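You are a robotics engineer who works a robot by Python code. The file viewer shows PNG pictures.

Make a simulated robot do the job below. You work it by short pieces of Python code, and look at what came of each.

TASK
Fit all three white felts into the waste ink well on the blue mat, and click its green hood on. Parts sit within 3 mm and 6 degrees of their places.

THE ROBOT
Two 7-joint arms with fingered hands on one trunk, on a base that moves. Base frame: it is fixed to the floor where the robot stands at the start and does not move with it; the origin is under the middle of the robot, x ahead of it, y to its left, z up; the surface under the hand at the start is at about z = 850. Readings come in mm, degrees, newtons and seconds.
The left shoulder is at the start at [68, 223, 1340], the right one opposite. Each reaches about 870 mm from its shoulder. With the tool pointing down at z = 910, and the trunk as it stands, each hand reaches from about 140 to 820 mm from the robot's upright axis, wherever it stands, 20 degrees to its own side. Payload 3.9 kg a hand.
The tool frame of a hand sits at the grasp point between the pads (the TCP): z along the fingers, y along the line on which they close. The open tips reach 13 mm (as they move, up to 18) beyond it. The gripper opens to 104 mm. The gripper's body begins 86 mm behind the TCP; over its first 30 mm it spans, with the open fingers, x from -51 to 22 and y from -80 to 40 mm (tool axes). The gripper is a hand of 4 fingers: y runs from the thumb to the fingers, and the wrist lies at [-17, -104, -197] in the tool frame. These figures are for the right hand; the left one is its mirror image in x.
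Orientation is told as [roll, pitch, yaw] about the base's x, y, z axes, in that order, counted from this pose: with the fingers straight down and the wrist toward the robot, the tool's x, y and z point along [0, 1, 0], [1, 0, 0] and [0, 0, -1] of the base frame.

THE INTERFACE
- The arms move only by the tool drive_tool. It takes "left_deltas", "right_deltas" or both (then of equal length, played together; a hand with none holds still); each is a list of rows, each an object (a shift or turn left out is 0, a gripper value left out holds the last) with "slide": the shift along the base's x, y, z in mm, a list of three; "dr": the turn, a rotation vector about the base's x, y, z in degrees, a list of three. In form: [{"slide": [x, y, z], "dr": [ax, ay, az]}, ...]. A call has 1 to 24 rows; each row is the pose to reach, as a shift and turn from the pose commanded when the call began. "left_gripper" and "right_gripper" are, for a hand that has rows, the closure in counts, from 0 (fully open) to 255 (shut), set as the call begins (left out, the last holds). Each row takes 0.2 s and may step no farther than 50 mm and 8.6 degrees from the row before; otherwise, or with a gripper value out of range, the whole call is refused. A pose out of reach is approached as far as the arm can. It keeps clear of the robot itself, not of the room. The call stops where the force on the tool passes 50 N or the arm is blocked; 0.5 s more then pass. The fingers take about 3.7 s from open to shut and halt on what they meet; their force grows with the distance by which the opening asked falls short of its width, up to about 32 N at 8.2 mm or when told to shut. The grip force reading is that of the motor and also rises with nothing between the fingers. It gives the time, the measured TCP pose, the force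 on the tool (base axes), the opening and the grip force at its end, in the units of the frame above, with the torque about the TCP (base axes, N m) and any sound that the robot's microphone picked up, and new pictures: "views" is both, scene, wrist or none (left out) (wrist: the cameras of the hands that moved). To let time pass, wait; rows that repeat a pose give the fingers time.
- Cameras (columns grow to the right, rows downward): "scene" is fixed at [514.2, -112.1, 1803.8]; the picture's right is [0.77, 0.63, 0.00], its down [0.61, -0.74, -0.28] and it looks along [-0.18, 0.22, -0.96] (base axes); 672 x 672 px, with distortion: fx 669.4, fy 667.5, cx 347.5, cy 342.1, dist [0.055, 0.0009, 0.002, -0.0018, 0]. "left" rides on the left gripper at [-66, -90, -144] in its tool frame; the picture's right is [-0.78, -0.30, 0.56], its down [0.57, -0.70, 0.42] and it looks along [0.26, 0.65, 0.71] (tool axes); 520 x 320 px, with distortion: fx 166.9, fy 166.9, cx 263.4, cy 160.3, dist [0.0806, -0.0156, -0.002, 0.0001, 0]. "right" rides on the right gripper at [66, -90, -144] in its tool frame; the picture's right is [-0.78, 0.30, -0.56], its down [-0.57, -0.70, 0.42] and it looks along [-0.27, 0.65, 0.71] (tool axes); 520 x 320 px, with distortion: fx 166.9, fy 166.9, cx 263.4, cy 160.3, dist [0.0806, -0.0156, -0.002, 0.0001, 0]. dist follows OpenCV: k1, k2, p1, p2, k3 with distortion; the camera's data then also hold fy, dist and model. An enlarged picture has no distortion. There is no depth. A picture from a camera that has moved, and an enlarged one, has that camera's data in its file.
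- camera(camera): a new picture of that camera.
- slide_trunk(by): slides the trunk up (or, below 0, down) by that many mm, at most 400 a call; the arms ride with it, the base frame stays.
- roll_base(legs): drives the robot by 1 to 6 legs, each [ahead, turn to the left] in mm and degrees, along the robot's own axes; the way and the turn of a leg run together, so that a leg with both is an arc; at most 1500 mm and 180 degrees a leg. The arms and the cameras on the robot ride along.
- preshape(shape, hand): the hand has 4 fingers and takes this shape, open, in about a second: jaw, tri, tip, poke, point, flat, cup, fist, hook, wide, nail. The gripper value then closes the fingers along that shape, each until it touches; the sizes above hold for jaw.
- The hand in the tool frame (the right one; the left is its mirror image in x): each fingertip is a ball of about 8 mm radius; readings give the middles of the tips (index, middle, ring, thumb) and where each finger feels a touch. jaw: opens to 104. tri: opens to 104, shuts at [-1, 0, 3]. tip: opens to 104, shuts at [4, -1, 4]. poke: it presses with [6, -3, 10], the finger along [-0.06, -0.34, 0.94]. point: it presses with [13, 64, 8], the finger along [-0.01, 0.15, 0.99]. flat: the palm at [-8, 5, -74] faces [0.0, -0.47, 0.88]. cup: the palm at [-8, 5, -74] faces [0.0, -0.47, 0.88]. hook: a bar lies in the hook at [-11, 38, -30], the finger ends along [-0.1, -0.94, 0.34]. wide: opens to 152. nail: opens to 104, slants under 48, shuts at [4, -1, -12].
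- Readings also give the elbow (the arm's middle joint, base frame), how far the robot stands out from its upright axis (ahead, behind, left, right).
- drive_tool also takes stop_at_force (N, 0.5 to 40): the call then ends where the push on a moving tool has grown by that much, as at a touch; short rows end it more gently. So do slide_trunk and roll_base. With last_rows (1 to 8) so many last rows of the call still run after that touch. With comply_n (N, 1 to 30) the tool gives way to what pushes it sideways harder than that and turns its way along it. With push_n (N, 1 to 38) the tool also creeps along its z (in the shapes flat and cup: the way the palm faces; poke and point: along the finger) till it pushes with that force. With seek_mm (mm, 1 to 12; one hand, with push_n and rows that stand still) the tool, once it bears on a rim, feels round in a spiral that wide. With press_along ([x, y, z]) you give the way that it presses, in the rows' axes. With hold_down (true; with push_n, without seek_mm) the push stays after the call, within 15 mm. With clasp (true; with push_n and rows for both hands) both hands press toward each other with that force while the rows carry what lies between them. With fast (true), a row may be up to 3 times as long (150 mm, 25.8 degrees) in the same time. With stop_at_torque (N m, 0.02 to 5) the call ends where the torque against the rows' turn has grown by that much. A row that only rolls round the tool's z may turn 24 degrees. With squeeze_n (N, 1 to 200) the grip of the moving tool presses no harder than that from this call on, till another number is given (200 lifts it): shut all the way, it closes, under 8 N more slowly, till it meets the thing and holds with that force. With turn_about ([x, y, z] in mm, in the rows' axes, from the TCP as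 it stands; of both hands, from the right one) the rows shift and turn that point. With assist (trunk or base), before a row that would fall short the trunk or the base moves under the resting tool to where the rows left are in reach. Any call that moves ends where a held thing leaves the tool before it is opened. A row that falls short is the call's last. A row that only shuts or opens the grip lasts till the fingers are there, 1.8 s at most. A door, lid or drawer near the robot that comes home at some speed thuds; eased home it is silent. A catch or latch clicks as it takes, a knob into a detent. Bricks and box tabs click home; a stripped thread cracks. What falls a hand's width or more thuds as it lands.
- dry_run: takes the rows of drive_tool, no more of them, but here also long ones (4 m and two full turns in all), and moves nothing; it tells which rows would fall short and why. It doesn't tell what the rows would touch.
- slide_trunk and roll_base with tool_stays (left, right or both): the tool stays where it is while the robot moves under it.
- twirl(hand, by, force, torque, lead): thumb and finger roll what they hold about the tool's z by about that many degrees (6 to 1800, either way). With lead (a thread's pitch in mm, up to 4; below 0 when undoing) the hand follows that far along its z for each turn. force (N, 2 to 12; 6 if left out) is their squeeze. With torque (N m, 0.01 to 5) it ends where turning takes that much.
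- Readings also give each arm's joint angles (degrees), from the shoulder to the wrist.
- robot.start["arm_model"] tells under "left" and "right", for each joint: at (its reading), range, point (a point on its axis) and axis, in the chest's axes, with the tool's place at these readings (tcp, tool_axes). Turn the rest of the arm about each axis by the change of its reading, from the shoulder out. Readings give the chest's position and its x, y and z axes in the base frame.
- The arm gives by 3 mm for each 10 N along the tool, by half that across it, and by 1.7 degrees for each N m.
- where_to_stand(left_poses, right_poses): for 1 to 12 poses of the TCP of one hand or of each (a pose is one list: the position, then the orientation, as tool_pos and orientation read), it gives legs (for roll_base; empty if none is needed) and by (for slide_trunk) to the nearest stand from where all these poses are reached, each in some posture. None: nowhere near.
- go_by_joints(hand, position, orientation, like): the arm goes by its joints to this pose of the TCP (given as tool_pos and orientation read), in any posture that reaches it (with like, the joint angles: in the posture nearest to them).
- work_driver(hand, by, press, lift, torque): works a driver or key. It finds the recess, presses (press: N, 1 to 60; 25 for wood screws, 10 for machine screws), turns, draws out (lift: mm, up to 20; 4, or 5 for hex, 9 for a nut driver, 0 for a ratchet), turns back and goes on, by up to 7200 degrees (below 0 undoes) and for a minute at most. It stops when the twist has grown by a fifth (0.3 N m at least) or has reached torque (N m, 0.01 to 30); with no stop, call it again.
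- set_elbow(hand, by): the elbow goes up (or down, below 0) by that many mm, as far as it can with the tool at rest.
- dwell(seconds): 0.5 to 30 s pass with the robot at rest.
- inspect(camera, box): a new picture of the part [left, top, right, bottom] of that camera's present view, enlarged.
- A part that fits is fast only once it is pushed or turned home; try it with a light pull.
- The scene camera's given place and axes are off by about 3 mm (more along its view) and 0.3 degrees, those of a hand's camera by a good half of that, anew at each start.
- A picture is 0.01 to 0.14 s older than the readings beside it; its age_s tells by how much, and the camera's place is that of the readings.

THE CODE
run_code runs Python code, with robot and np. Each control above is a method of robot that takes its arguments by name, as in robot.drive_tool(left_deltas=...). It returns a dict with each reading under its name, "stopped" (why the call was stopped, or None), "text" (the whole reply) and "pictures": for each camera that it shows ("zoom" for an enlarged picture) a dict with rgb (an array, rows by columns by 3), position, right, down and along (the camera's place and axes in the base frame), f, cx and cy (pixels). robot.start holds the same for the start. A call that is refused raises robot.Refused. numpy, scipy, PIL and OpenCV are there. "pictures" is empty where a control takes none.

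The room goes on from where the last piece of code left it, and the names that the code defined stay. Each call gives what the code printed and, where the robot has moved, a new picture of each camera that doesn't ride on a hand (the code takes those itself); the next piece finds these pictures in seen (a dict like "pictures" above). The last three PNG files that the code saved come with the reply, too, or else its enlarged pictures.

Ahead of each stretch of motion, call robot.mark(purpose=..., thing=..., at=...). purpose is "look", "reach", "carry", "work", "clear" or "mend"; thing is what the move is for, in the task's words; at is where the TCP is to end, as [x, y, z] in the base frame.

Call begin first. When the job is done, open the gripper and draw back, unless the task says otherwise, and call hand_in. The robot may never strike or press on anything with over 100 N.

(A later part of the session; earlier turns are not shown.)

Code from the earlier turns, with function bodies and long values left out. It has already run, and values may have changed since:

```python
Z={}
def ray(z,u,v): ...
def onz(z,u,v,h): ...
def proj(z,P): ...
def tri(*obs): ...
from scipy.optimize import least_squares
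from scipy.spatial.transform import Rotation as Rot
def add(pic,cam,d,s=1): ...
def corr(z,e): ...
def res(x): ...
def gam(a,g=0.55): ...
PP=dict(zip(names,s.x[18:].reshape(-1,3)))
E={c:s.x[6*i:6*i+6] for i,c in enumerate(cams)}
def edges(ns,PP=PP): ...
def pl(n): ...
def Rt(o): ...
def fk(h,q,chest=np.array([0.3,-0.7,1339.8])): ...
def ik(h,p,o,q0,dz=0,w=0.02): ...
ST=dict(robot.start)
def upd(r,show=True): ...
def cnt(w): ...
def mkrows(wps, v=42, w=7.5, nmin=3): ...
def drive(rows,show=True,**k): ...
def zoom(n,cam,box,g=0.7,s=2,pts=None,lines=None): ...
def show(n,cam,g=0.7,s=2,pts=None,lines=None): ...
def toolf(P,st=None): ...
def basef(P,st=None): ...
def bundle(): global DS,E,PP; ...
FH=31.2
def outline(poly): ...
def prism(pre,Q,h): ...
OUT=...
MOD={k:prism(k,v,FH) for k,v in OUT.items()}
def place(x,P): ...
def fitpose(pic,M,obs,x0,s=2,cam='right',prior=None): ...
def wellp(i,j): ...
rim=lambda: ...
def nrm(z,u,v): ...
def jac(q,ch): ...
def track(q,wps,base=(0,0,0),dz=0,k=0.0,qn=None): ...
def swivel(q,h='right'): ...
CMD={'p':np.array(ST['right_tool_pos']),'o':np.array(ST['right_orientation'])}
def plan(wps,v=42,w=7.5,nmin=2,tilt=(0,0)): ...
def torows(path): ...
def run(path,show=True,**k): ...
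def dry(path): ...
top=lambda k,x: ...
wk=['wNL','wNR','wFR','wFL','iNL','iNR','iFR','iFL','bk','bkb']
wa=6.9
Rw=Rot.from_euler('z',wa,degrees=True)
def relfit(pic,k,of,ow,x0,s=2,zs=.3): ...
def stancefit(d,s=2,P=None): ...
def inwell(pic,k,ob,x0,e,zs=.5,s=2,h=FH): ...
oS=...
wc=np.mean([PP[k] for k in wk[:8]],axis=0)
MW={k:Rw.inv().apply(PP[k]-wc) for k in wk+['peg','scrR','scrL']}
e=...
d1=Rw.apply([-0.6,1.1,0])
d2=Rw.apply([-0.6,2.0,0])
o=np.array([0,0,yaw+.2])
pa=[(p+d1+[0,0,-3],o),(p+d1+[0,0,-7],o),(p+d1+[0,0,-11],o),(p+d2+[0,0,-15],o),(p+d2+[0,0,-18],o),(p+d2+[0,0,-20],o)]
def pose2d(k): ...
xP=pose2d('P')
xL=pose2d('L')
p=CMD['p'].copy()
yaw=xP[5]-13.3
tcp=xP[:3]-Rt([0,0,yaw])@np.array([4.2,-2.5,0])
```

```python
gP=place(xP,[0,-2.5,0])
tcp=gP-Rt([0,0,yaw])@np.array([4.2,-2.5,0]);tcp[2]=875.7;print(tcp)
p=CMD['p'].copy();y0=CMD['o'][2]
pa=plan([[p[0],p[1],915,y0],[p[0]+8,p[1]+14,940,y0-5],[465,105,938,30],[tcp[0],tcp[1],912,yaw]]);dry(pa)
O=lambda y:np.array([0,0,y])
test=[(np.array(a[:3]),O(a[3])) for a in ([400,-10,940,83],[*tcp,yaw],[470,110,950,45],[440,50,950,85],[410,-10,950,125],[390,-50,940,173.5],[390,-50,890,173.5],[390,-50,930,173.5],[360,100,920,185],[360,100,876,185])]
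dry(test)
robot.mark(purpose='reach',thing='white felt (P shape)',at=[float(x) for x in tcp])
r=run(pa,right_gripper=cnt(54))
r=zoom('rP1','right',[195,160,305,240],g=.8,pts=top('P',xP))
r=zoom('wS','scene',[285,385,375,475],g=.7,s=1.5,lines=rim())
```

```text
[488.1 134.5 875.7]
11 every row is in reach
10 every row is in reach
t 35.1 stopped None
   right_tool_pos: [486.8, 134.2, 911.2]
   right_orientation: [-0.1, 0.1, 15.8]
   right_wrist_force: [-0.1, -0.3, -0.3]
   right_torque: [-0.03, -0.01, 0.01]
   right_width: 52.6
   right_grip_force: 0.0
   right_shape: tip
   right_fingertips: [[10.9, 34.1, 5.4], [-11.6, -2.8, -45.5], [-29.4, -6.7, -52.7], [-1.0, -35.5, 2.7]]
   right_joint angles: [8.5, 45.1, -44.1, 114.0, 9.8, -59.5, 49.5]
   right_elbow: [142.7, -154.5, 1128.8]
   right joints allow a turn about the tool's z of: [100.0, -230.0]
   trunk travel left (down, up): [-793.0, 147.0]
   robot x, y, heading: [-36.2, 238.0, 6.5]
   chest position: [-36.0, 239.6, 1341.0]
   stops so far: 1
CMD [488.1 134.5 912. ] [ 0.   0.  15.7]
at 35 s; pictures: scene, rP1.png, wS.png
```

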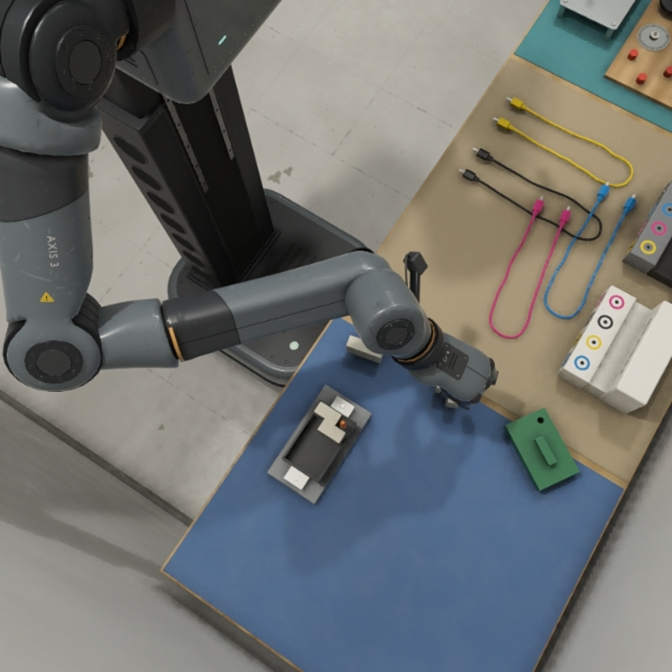

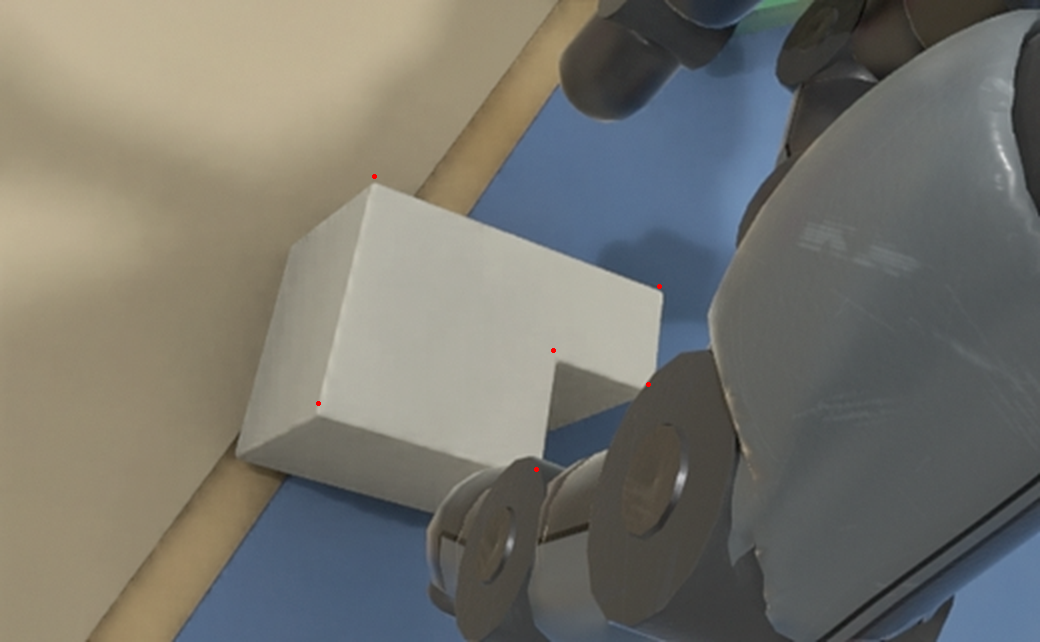

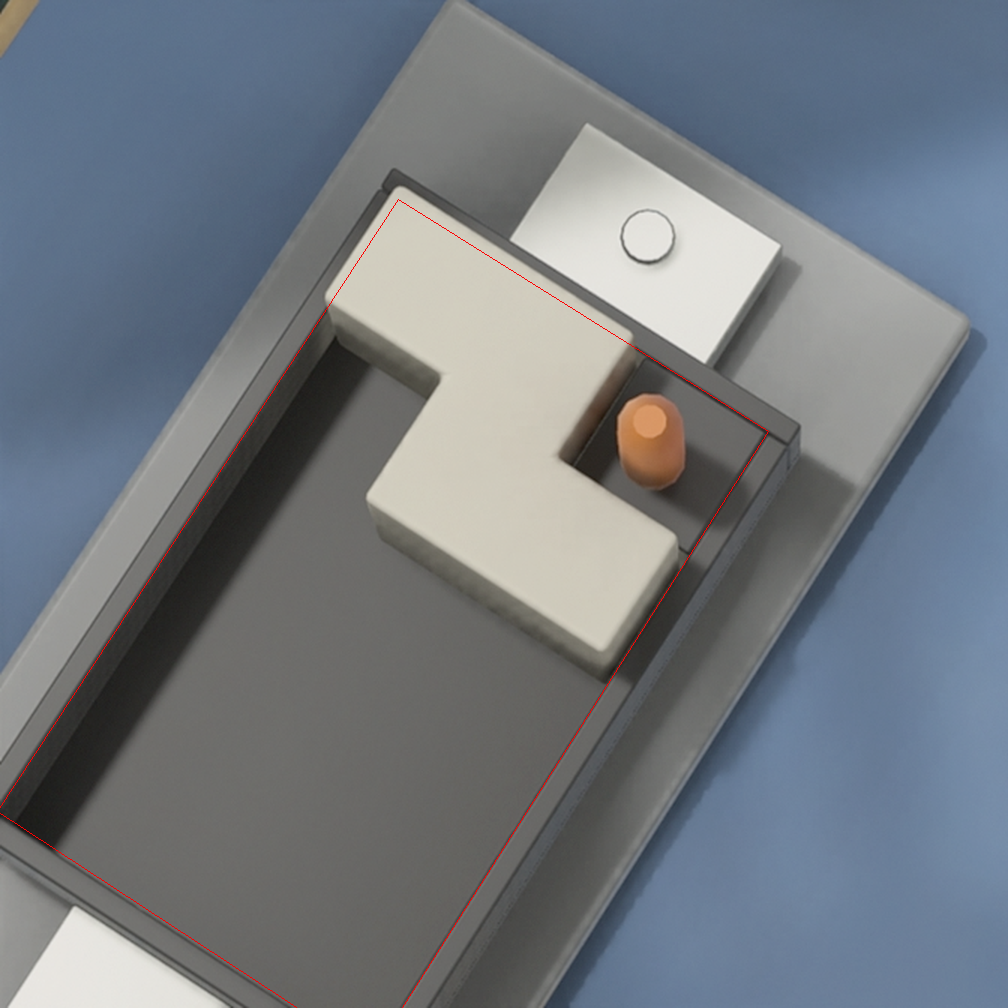

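```python
xSw=fitpose('wS',MOD['S'],dict(S4=(397,182),S3=(323,296),S2=(440,373),S1=(365,497),S8=(603,654),S7=(679,537),S6=(558,457),S5=(635,332)),[393,-18,892.7,0,0,96.9],s=1.5,cam='scene',prior=[50,50,.01,.01,.01,50]);print(Rw.inv().apply(xSw[:3]-wc))
p=CMD['p']+[-.8,-.3,0]
r=run(plan([[p[0],p[1],876,yaw]],v=16),show=False)
r=drive([{}],right_gripper=255,squeeze_n=8)
r=zoom('rP2','right',[195,160,305,240],g=.8,pts=top('P',xP))
```

```text
fit [392.6 -18.  892.7   0.   -0.   96.6] rms px 1.89 sd [0.  0.  0.  0.  0.  0.1]
[-0.3 27.4 13.5]
CMD [487.3 134.2 876. ] [ 0.   0.  15.7]
t 38.1 stopped None
   right_tool_pos: [485.5, 134.6, 875.7]
   right_orientation: [0.0, 0.0, 15.8]
   right_wrist_force: [0.0, 0.0, 0.5]
   right_mean force: [-0.26, 0.14, -0.02]
   right_torque: [-0.01, -0.02, -0.02]
   right_width: 31.3
   right_grip_force: 7.7
   right_shape: tip
   right_fingertips: [[9.0, 21.1, 4.5], [-11.1, -2.8, -50.3], [-29.7, -6.6, -58.3], [-0.3, -24.0, 3.1]]
   right_touch: [[6.9, 15.4, 4.6], -, -, [0.8, -17.4, 2.5]]
   right_joint angles: [7.4, 42.6, -45.6, 108.3, 6.6, -54.6, 49.8]
   right_elbow: [136.1, -147.0, 1118.0]
   right joints allow a turn about the tool's z of: [120.0, -230.0]
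   trunk travel left (down, up): [-793.0, 147.0]
   robot x, y, heading: [-36.2, 238.0, 6.5]
   chest position: [-36.0, 239.6, 1341.0]
   stops so far: 1
at 38 s; pictures: scene, rP2.png
```

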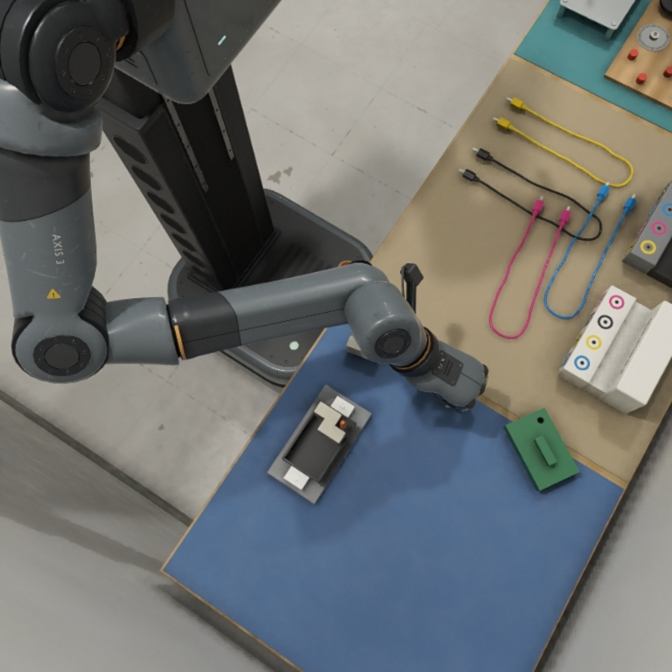

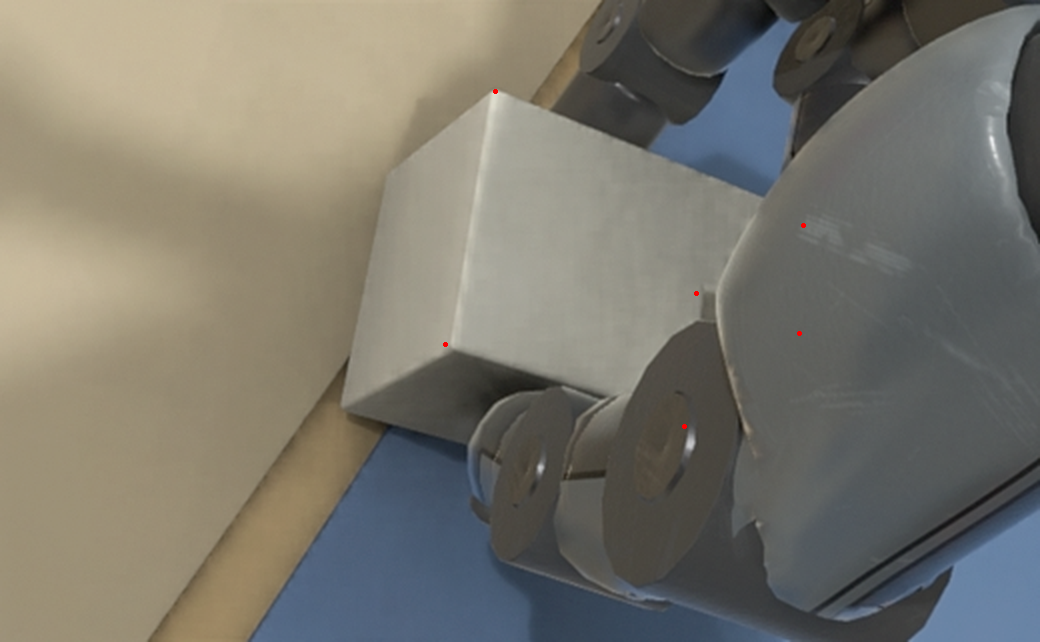

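```python
x=fitpose('rP2',MOD['P'],dict(P2=(495,88),P1=(451,348),P5=(703,287),P2b=(388,172),P1b=(340,408)),xP,prior=[50,50,.5,.5,.5,50])
rel=x[5]-ST['right_orientation'][2];off=toolf(x[:3]);yaw=186.9-rel
tP=wc+Rw.apply([-9.1,-9.7,0])-Rt([0,0,yaw])@off;print(rel,off,tP)
robot.mark(purpose='carry',thing='white felt (P shape)',at=[float(tP[0]),float(tP[1]),890])
p=CMD['p'];y0=CMD['o'][2]
pa=plan([[p[0],p[1],895,y0+2],[478,115,935,45],[448,45,950,100],[405,-35,948,152],[tP[0],tP[1],928,yaw]],w=7.75);dry(pa)
if len(pa)>24:
    print('too long')
else:
    r=run(pa)
    r=zoom('rP3','right',[170,140,300,235],g=.55,pts=[PP[k] for k in wk])
```

```text
fit [483.3 140.2 881.3  -0.1   0.2  30.7] rms px 0.62 sd [0.3 0.1 0.4 0.3 0.3 0.3]
14.947639247717191 [ 6.  -0.6 -5.6] [388.6 -49.9 873.5]
22 every row is in reach
t 42.9 stopped None
   right_tool_pos: [387.6, -49.6, 928.5]
   right_orientation: [-0.1, 0.1, 172.0]
   right_wrist_force: [-0.2, 0.6, -0.3]
   right_torque: [0.02, 0.0, 0.02]
   right_width: 29.7
   right_grip_force: 8.0
   right_shape: tip
   right_fingertips: [[8.7, 21.7, 3.7], [-11.1, -3.4, -56.5], [-29.5, -5.2, -64.7], [0.2, -23.9, 2.6]]
   right_touch: [[7.5, 16.4, 4.4], -, -, [1.2, -18.1, 3.8]]
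   right_joint angles: [32.3, 71.4, -53.8, 104.0, 99.8, -96.0, -129.9]
   right_elbow: [215.6, -211.3, 1265.8]
   right joints allow a turn about the tool's z of: [110.0, -70.0]
   trunk travel left (down, up): [-793.0, 147.0]
   robot x, y, heading: [-36.2, 238.0, 6.5]
   chest position: [-36.0, 238.8, 1339.4]
   stops so far: 1
CMD [388.6 -49.9 928. ] [  0.   0. 172.]
at 43 s; pictures: scene, rP3.png
```

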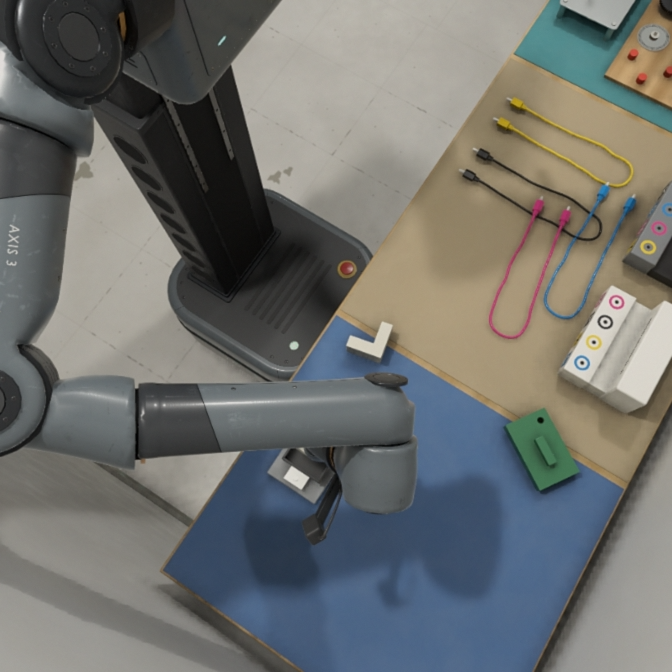

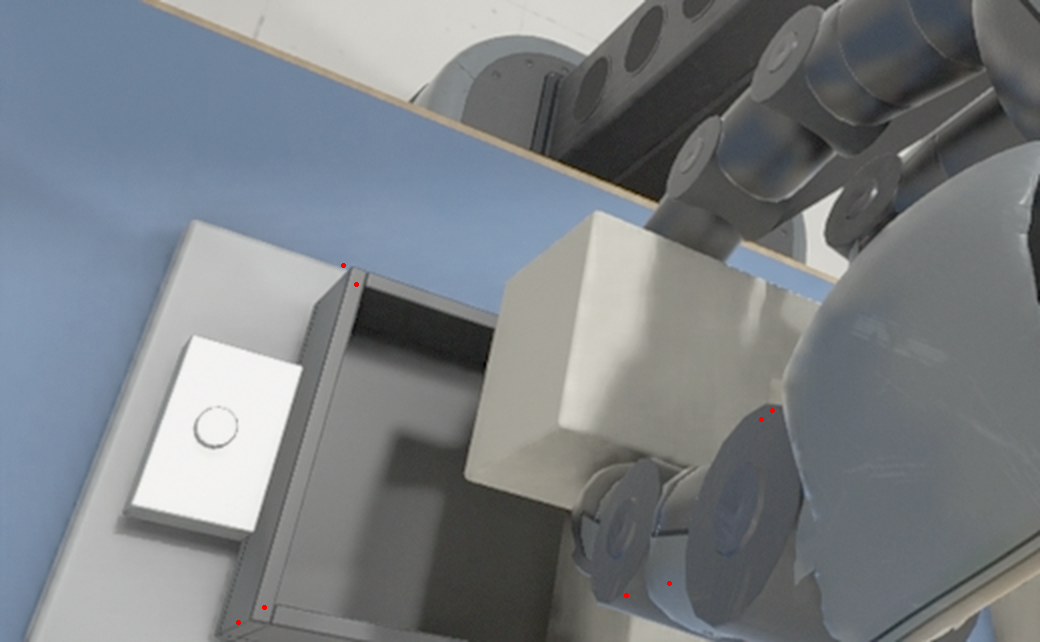

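```python
r=zoom('rP4','right',[205,168,290,226],g=.55)
r=zoom('rP5','right',[180,185,300,262],g=.55,pts=[PP[k] for k in wk]+list(top('S',xSw)))
```

```text
at 43 s; pictures: rP4.png, rP5.png
```

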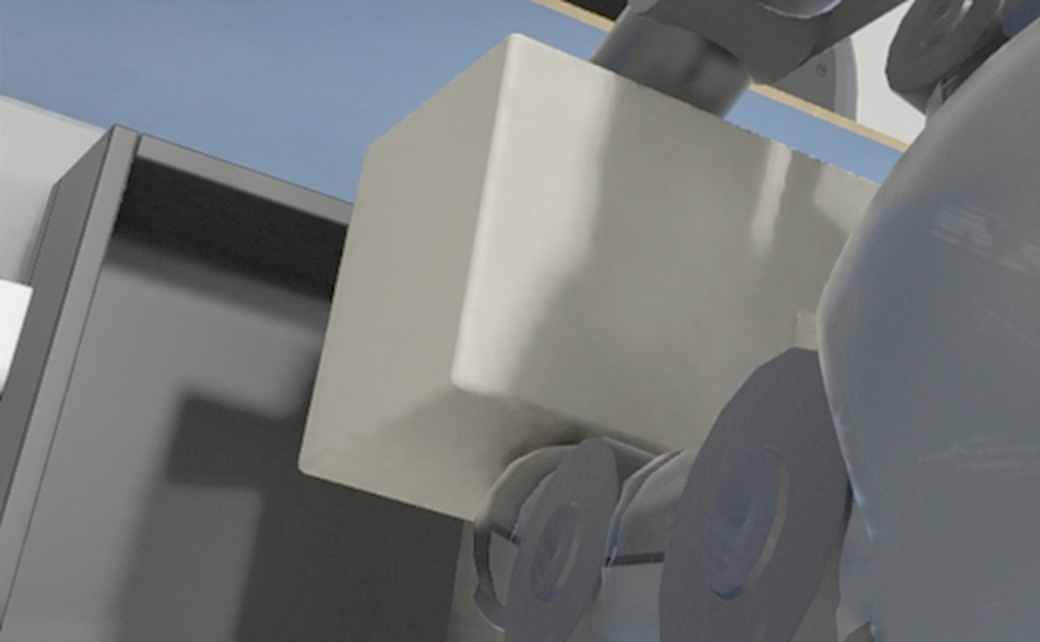

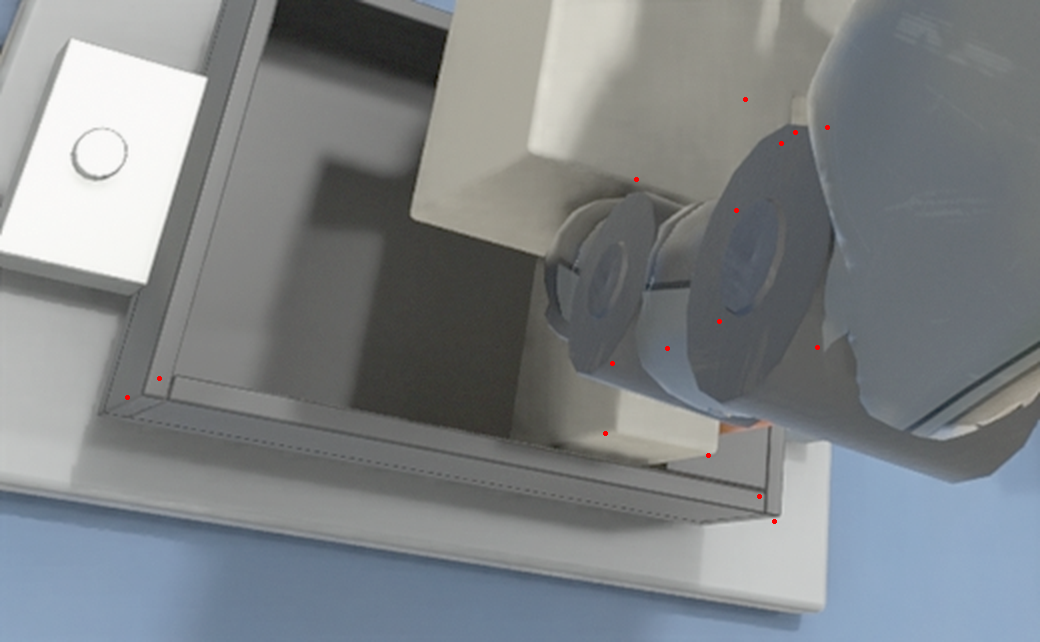

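```python
def fitpose(pic,M,obs,x0,s=2,cam='right',prior=None):
    zc=corr(Z[pic],E[cam]);pk=[k for k in obs if isinstance(k,str)];lk=[k for k in obs if not isinstance(k,str)]
    X=np.array([M[k] for k in pk]);U=(np.array([obs[k] for k in pk])+.5)/s-.5
    x0=np.array(x0,float);pr=np.array(prior if prior is not None else [50]*6)
    def f(x):
        r=list((proj(zc,place(x,X))-U).ravel()/.7)
        for k in lk:
            a,b=proj(zc,place(x,[M[k[0]],M[k[1]]]));n=np.array([a[1]-b[1],b[0]-a[0]]);n/=np.linalg.norm(n)
            r+=list((((np.array(obs[k])+.5)/s-.5)-a)@n/.6)
        return np.r_[r,(x-x0)/pr]
    r=least_squares(f,x0)
    print('fit',r.x,'rms px',round(float(np.sqrt(np.mean(r.fun[:-6]**2))*.7),2),'sd',np.sqrt(np.diag(np.linalg.inv(r.jac.T@r.jac))));return r.x
ow={'rP4':dict(wNR=(113,123),iNR=(133,153)),'rP5':dict(wFR=(141,393),iFR=(174,375),iFL=(766,490),wFL=(781,516),scrR=(101,152))}
for k,v in ow.items():add(k,'right',v,2)
bundle();wc=np.mean([PP[k] for k in wk[:8]],axis=0);print(wc);edges(['wFL','wNL','wNR','wFR'])
e=stancefit(ow)
oP={'P2':(511,31),'P1':(452,384),'P5':(797,311),'P2b':(366,150),'P1b':(297,471),('P2','P3'):[(878,183),(700,109)],('P1b','P6b'):[(468,519)],('P1','P6'):[(640,436)]}
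for zs in (50,.5):x,b=inwell('rP4','P',oP,[388,-55,933.7,0,0,186.9],e,zs);print(toolf(x[:3]))
```

```text
56.606184749246765 226 
 [[-3.44  1.86 -2.07  0.01 -0.43 -0.03]
 [-0.16  0.74  1.45 -0.05 -0.05  0.04]
 [-0.04 -1.09 -0.98  0.    0.08 -0.01]
 [-0.03  0.12  0.25 -0.02 -0.02  0.01]
 [ 0.07 -0.88  1.06 -0.01  0.08  0.1 ]
 [ 0.2   0.31 -0.4  -0.01 -0.01 -0.05]
 [ 0.   -0.01  0.    0.1  -0.06 -0.12]
 [-0.26 -0.14 -0.76 -0.03 -0.01  0.06]
 [-0.02  0.54 -0.07 -0.05  0.02 -0.  ]]
[395.8 -44.9 878.8]
wFL wNL 60.4 -173.2
wNL wNR 96.4 -83.1
wNR wFR 60.4 6.9
wFR wFL 96.4 96.9
stance [-0.17 -0.19 -0.95 -0.03 -0.    0.11] cost 1.9 res [-0.02 -0.42  0.75  0.45  0.17  0.35 -0.32 -0.07  0.14  0.47 -0.16 -0.19 -0.59 -0.63]
fit [388.5 -56.4 933.9  -0.    1.5 185.7] rms px 1.2 sd [0.2 0.1 0.3 0.2 0.2 0.2]
bottom in well [ -7.8 -10.6  23.9] top [ -8.7 -10.5  55.1] yaw 178.8
[ 6.6 -1.8 -5.4]
fit [388.4 -56.4 933.9  -0.    1.5 185.7] rms px 1.2 sd [0.1 0.1 0.3 0.2 0.2 0.2]
bottom in well [ -7.9 -10.5  23.9] top [ -8.7 -10.5  55.1] yaw 178.8
[ 6.6 -1.8 -5.4]
at 43 s; pictures: none, as the robot has not moved
```

```python
def wire(k,x):
    n=len(OUT[k]);T=place(x,[MOD[k][k+str(i%n+1)] for i in range(n+1)]);B=place(x,[MOD[k][k+str(i%n+1)+'b'] for i in range(n+1)])
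    return [T,B]+[np.array([a,b]) for a,b in zip(T,B)]
def showe(n,e,**k):
    E0=E['right'].copy();E['right']=E0+e;show(n,'right',**k);E['right']=E0
oP2=dict(oP);oP2.pop('P5')
x2,b2=inwell('rP4','P',oP2,[388,-55,933.7,0,0,186.9],e,.5)
showe('rP4',e,g=.7,s=3,lines=wire('P',x2)+rim())
```

```text
fit [388.2 -56.4 933.6  -0.    1.6 186. ] rms px 0.86 sd [0.2 0.1 0.3 0.2 0.2 0.2]
bottom in well [ -8.  -10.5  23.7] top [ -8.9 -10.5  54.8] yaw 179.1
at 43 s; pictures: rP4.png
```

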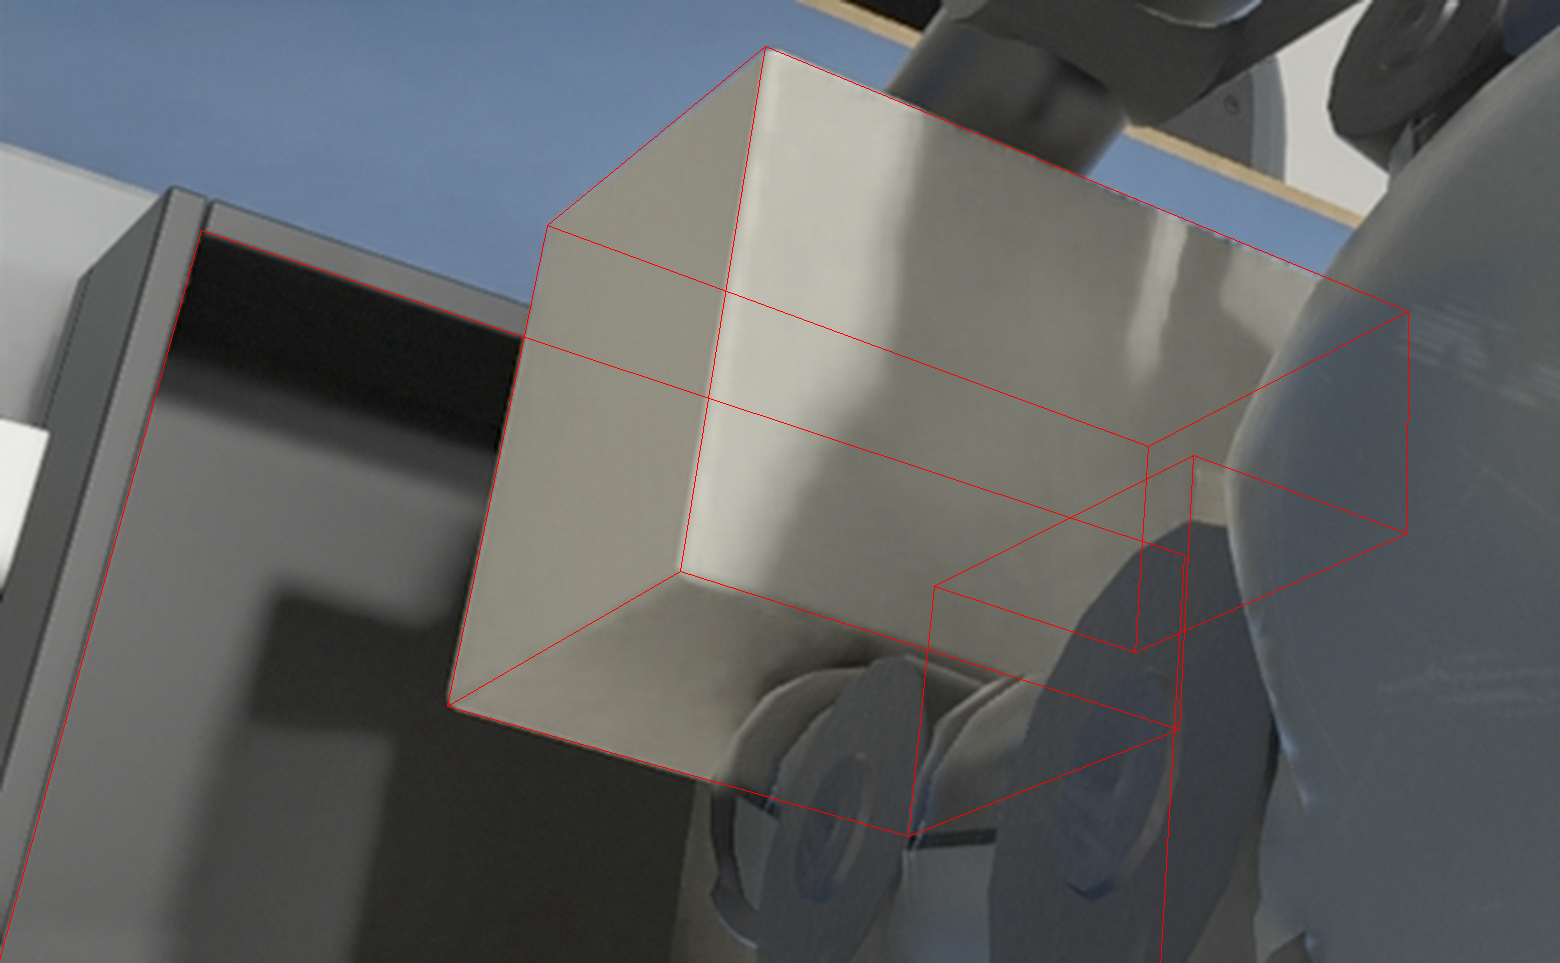

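```python
def handfor(xcur,xdes):
    dR=Rot.from_euler('xyz',xdes[3:],degrees=True)*Rot.from_euler('xyz',xcur[3:],degrees=True).inv()
    p=np.array(xdes[:3])+dR.apply(CMD['p']-xcur[:3])
    o=(dR*Rot.from_euler('xyz',CMD['o'],degrees=True)).as_euler('xyz',degrees=True);o[2]+=360*round((CMD['o'][2]-o[2])/360)
    return p,o
def wpose(u,v,zb,yaw,h=FH): return np.r_[wc+Rw.apply([u,v,zb+h]),0,0,wa+yaw]
xc=(x+x2)/2;xc[4]=1.3
pa=[handfor(xc,wpose(*a,180)) for a in [(-9.1,-9.8,19),(-9.1,-9.6,15),(-9.1,-9.6,11),(-9.0,-9.5,6),(-8.9,-9.3,2),(-8.9,-9.1,-2),(-9.0,-8.8,-7),(-9.2,-8.5,-11),(-9.3,-8.4,-13.5)]]
print(pa[0],pa[-1])
r=run(pa,stop_at_force=2.5)
r=zoom('rP6','right',[180,160,310,260],g=.55)
```

```text
(array([388. , -49.3, 923.2]), array([  0.3,  -1.3, 173. ])) (array([387.6, -47.9, 890.7]), array([  0.3,  -1.3, 173. ]))
t 45.0 stopped None
   right_tool_pos: [387.5, -50.1, 891.6]
   right_orientation: [0.3, -1.0, 172.8]
   right_wrist_force: [-0.7, -0.3, -0.1]
   right_torque: [-0.01, 0.01, -0.03]
   right_width: 29.7
   right_grip_force: 8.2
   right_shape: tip
   right_fingertips: [[8.7, 21.7, 3.7], [-11.1, -3.4, -56.5], [-29.5, -5.2, -64.7], [0.2, -23.9, 2.6]]
   right_touch: [[6.7, 17.2, 3.2], -, -, [1.6, -18.1, 3.0]]
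   right_joint angles: [32.6, 66.6, -57.6, 98.0, 96.6, -94.6, -132.6]
   right_elbow: [224.6, -197.2, 1242.9]
   right joints allow a turn about the tool's z of: [110.0, -70.0]
   trunk travel left (down, up): [-793.0, 147.0]
   robot x, y, heading: [-36.2, 238.0, 6.5]
   chest position: [-37.1, 238.1, 1341.5]
   stops so far: 1
CMD [387.6 -47.9 890.7] [  0.3  -1.3 173. ]
at 45 s; pictures: scene, rP6.png
```

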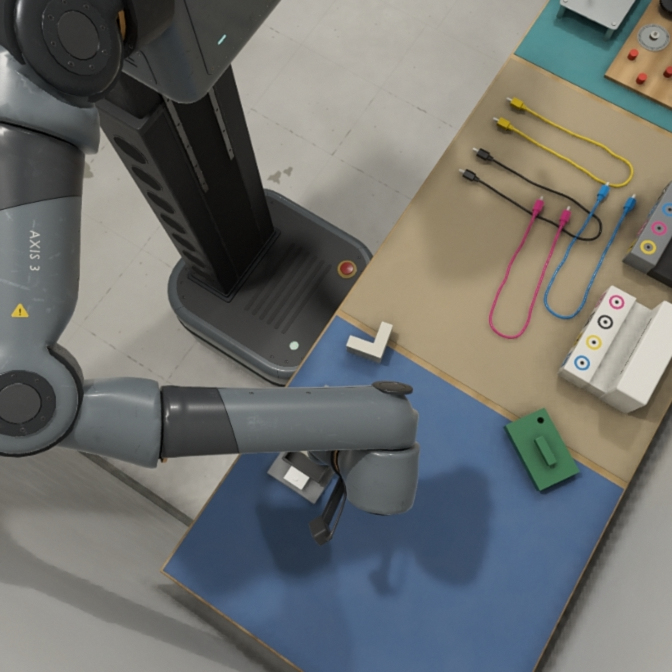

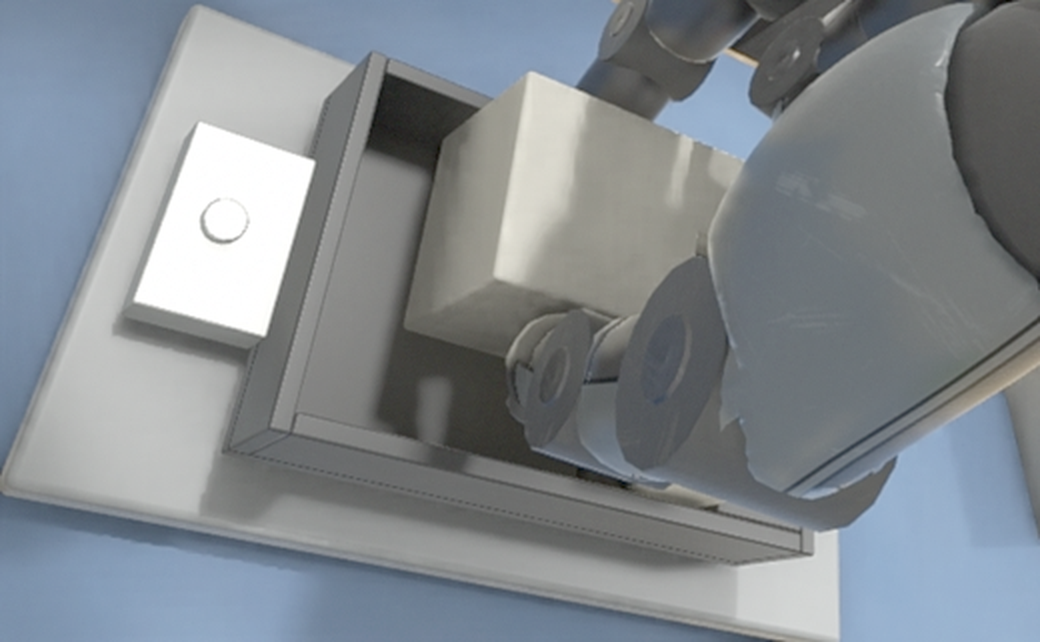

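```python
e=stancefit({'rP6':dict(wNR=(372,49),iNR=(385,71),wFR=(269,428),iFR=(297,412),wFL=(813,554),scrR=(226,218))})
oP={'P2':(529,69),'P1':(492,279),'P2b':(442,142),'P1b':(402,329),('P2','P3'):[(744,160),(650,120)],('P1b','P6b'):[(503,357)]}
for zs in (50,.5):x,b=inwell('rP6','P',oP,[388,-55,896.8,0,0,186.9],e,zs);print(toolf(x[:3]))
```

```text
stance [-0.72  0.1  -0.63 -0.02 -0.04 -0.05] cost 1.1 res [-0.48  0.39  0.45 -0.31 -0.13 -0.27 -0.21  0.08  0.4  -0.16 -0.09  0.32]
fit [388.8 -57.  898.1  -0.2   0.1 186.9] rms px 0.52 sd [0.4 0.3 0.7 0.4 0.4 0.3]
bottom in well [ -8.4 -11.1 -11.9] top [ -8.4 -11.2  19.3] yaw 180.0
[ 6.7 -2.  -6.5]
fit [388.3 -56.7 897.3  -0.1   0.1 187. ] rms px 0.58 sd [0.3 0.2 0.4 0.4 0.4 0.3]
bottom in well [ -8.8 -10.8 -12.7] top [ -8.9 -10.9  18.5] yaw 180.1
[ 6.5 -1.6 -5.7]
at 45 s; pictures: none, as the robot has not moved
```

```python
p=CMD['p'].copy();o=CMD['o'].copy()
r=run([(p+Rw.apply([-.3,1.3,-.5]),o),(p+Rw.apply([-.6,2.6,-1.2]),o)],stop_at_force=2.5)
r=zoom('rP7','right',[180,160,310,260],g=.55)
```

```text
t 45.6 stopped None
   right_tool_pos: [386.9, -47.0, 890.7]
   right_orientation: [0.3, -1.0, 172.8]
   right_wrist_force: [0.0, 0.4, -1.1]
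   right_torque: [0.0, -0.04, 0.0]
   right_width: 29.7
   right_grip_force: 8.0
   right_shape: tip
   right_fingertips: [[8.7, 21.7, 3.7], [-11.1, -3.4, -56.5], [-29.5, -5.2, -64.7], [0.2, -23.9, 2.6]]
   right_touch: [[6.8, 17.3, 4.3], -, -, [0.1, -17.8, 3.1]]
   right_joint angles: [32.6, 66.3, -57.7, 98.2, 96.4, -94.5, -132.3]
   right_elbow: [222.7, -200.7, 1245.1]
   right joints allow a turn about the tool's z of: [110.0, -70.0]
   trunk travel left (down, up): [-793.0, 147.0]
   robot x, y, heading: [-36.2, 238.0, 6.5]
   chest position: [-37.1, 238.2, 1341.6]
   stops so far: 1
CMD [386.7 -45.4 889.5] [  0.3  -1.3 173. ]
at 46 s; pictures: scene, rP7.png
```

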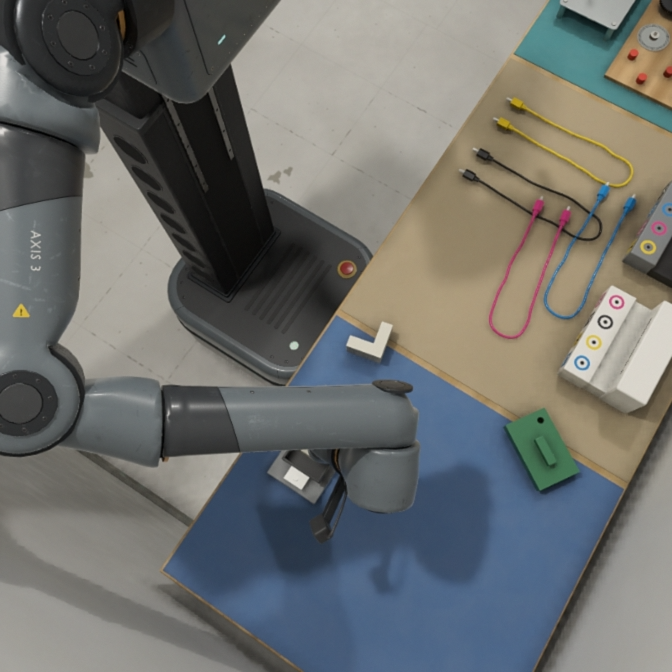

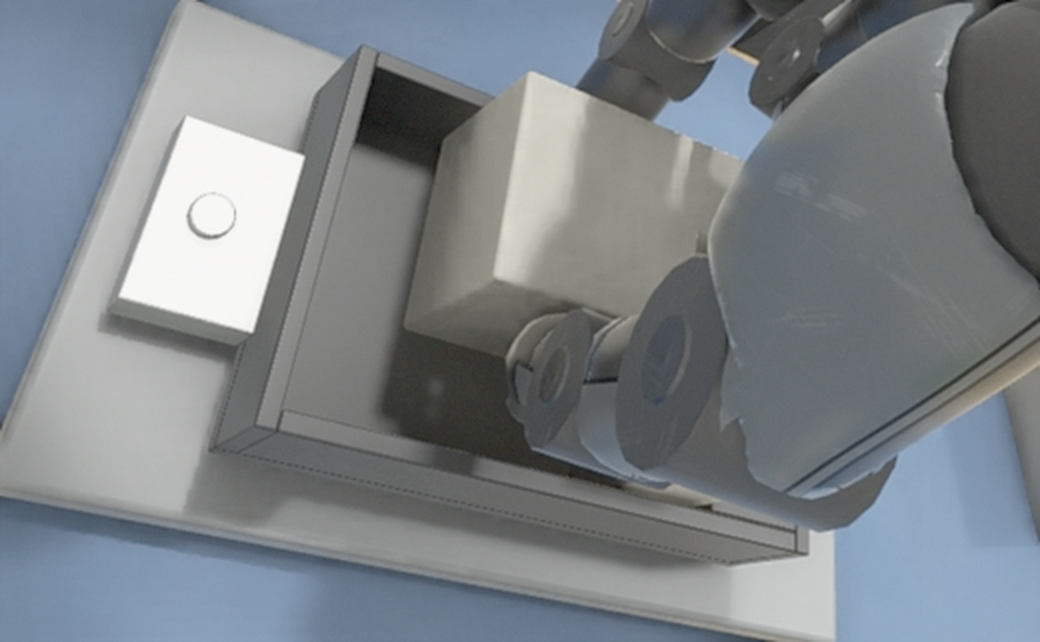

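```python
p=CMD['p'].copy();y0=CMD['o'][2]
robot.mark(purpose='clear',thing='white felt (P shape)',at=[float(p[0]),float(p[1]),925])
r=drive([{}],right_gripper=cnt(44))
r=zoom('rP8','right',[180,160,310,260],g=.55)
```

```text
t 47.1 stopped None
   right_tool_pos: [386.8, -47.1, 890.7]
   right_orientation: [0.3, -1.0, 172.8]
   right_wrist_force: [-0.2, -0.2, -0.4]
   right_mean force: [0.35, 0.17, 0.1]
   right_torque: [0.02, 0.01, -0.01]
   right_width: 43.5
   right_grip_force: 0.1
   right_shape: tip
   right_fingertips: [[9.2, 29.1, 4.5], [-10.9, -4.4, -46.4], [-30.4, -7.0, -54.8], [-1.8, -30.5, 3.2]]
   right_joint angles: [32.6, 66.3, -57.7, 98.2, 96.4, -94.5, -132.3]
   right_elbow: [220.2, -198.5, 1247.3]
   right joints allow a turn about the tool's z of: [110.0, -70.0]
   trunk travel left (down, up): [-793.0, 147.0]
   robot x, y, heading: [-36.2, 238.0, 6.5]
   chest position: [-37.1, 238.1, 1341.6]
   stops so far: 1
at 47 s; pictures: scene, rP8.png
```

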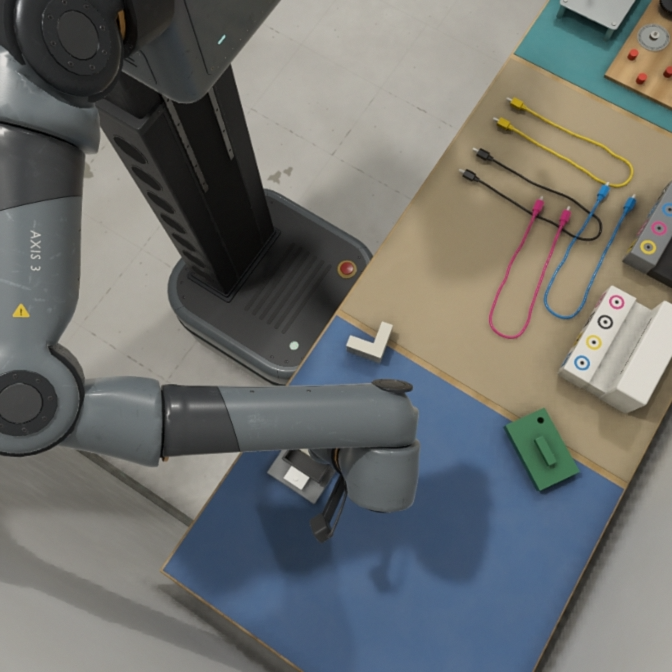

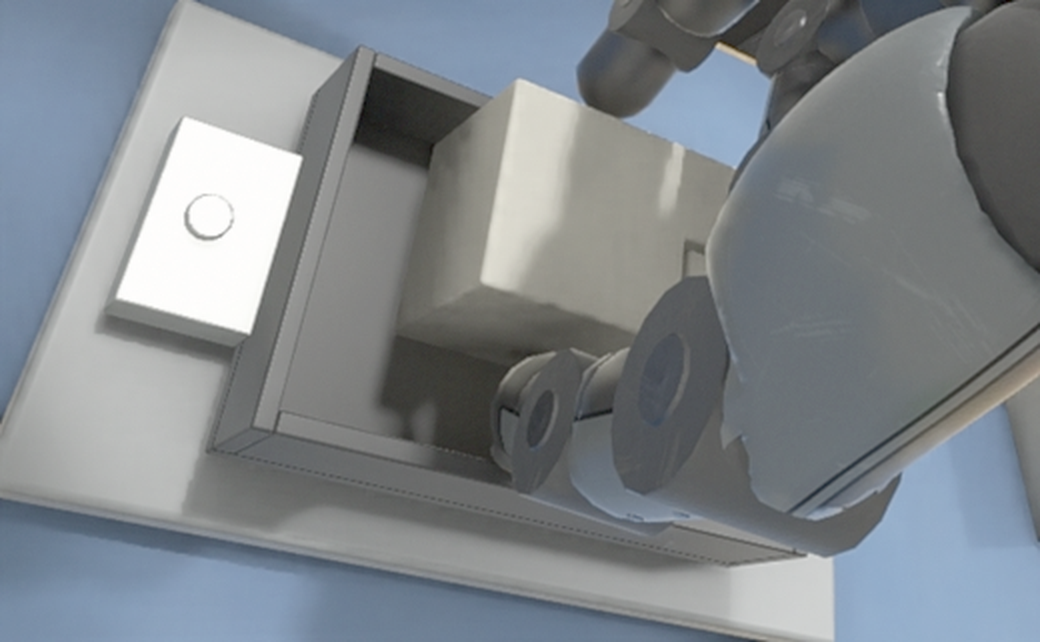

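```python
e=stancefit({'rP8':dict(wNR=(360,45),iNR=(373,67),wFR=(252,427),iFR=(280,411),scrR=(210,216))})
xPw,b=inwell('rP8','P',{'P2':(517,78),'P1':(479,284),'P5':(685,239),'P2b':(433,148),('P2','P3'):[(733,168)]},[388,-55,892.3,0,0,186.9],e,.3)
xL=pose2d('L');print(xL)
yaw=xL[5]+180-10.5
tcp=place(xL,[0,1,0])-Rt([0,0,yaw])@np.array([5,-1.5,0]);tcp[2]=875.7;print(tcp)
o=CMD['o'].copy()
pa=plan([[p[0],p[1],912,y0],[p[0]-2,p[1]+15,938,y0+2],[tcp[0]+4,tcp[1]-30,935,yaw-2],[tcp[0],tcp[1]+1,910,yaw]]);dry(pa)
robot.mark(purpose='reach',thing='white felt (V shape)',at=[float(x) for x in tcp])
r=run(pa,right_gripper=cnt(72))
r=zoom('rL2','right',[195,160,305,240],g=.8,pts=top('L',xL))
r=zoom('wS2','scene',[275,390,375,490],g=.7,s=1.5,lines=rim())
```

```text
stance [-0.98 -0.28 -0.1   0.03 -0.08 -0.01] cost 1.4 res [-0.89  0.24  0.1  -0.29 -0.2  -0.    0.24  0.21  0.48 -0.25]
fit [387.3 -54.3 892.6  -0.3   0.1 186.8] rms px 0.72 sd [0.2 0.2 0.3 0.4 0.4 0.3]
bottom in well [ -9.5  -8.2 -17.4] top [-9.5 -8.4 13.8] yaw 179.9
0.2990121540285884
[360.1 100.4 880.    0.    0.   18.7]
[357.6 106.1 875.7]
7 every row is in reach
t 49.0 stopped None
   right_tool_pos: [354.9, 108.4, 910.7]
   right_orientation: [0.1, 0.0, -171.6]
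   right_wrist_force: [-0.2, -0.3, -0.1]
   right_torque: [0.0, -0.03, 0.01]
   right_width: 73.3
   right_grip_force: 0.0
   right_shape: tip
   right_fingertips: [[11.4, 41.9, 3.7], [-10.9, -4.4, -46.4], [-30.3, -6.7, -54.6], [-0.6, -44.7, 3.6]]
   right_joint angles: [40.4, 51.6, -64.1, 108.6, 90.7, -99.3, -119.4]
   right_elbow: [265.8, -138.2, 1208.9]
   right joints allow a turn about the tool's z of: [250.0, -120.0]
   trunk travel left (down, up): [-793.0, 147.0]
   robot x, y, heading: [-36.2, 238.0, 6.5]
   chest position: [-36.3, 239.4, 1340.7]
   stops so far: 1
CMD [357.6 107.1 910. ] [  0.    0.  188.2]
at 49 s; pictures: scene, rL2.png, wS2.png
```

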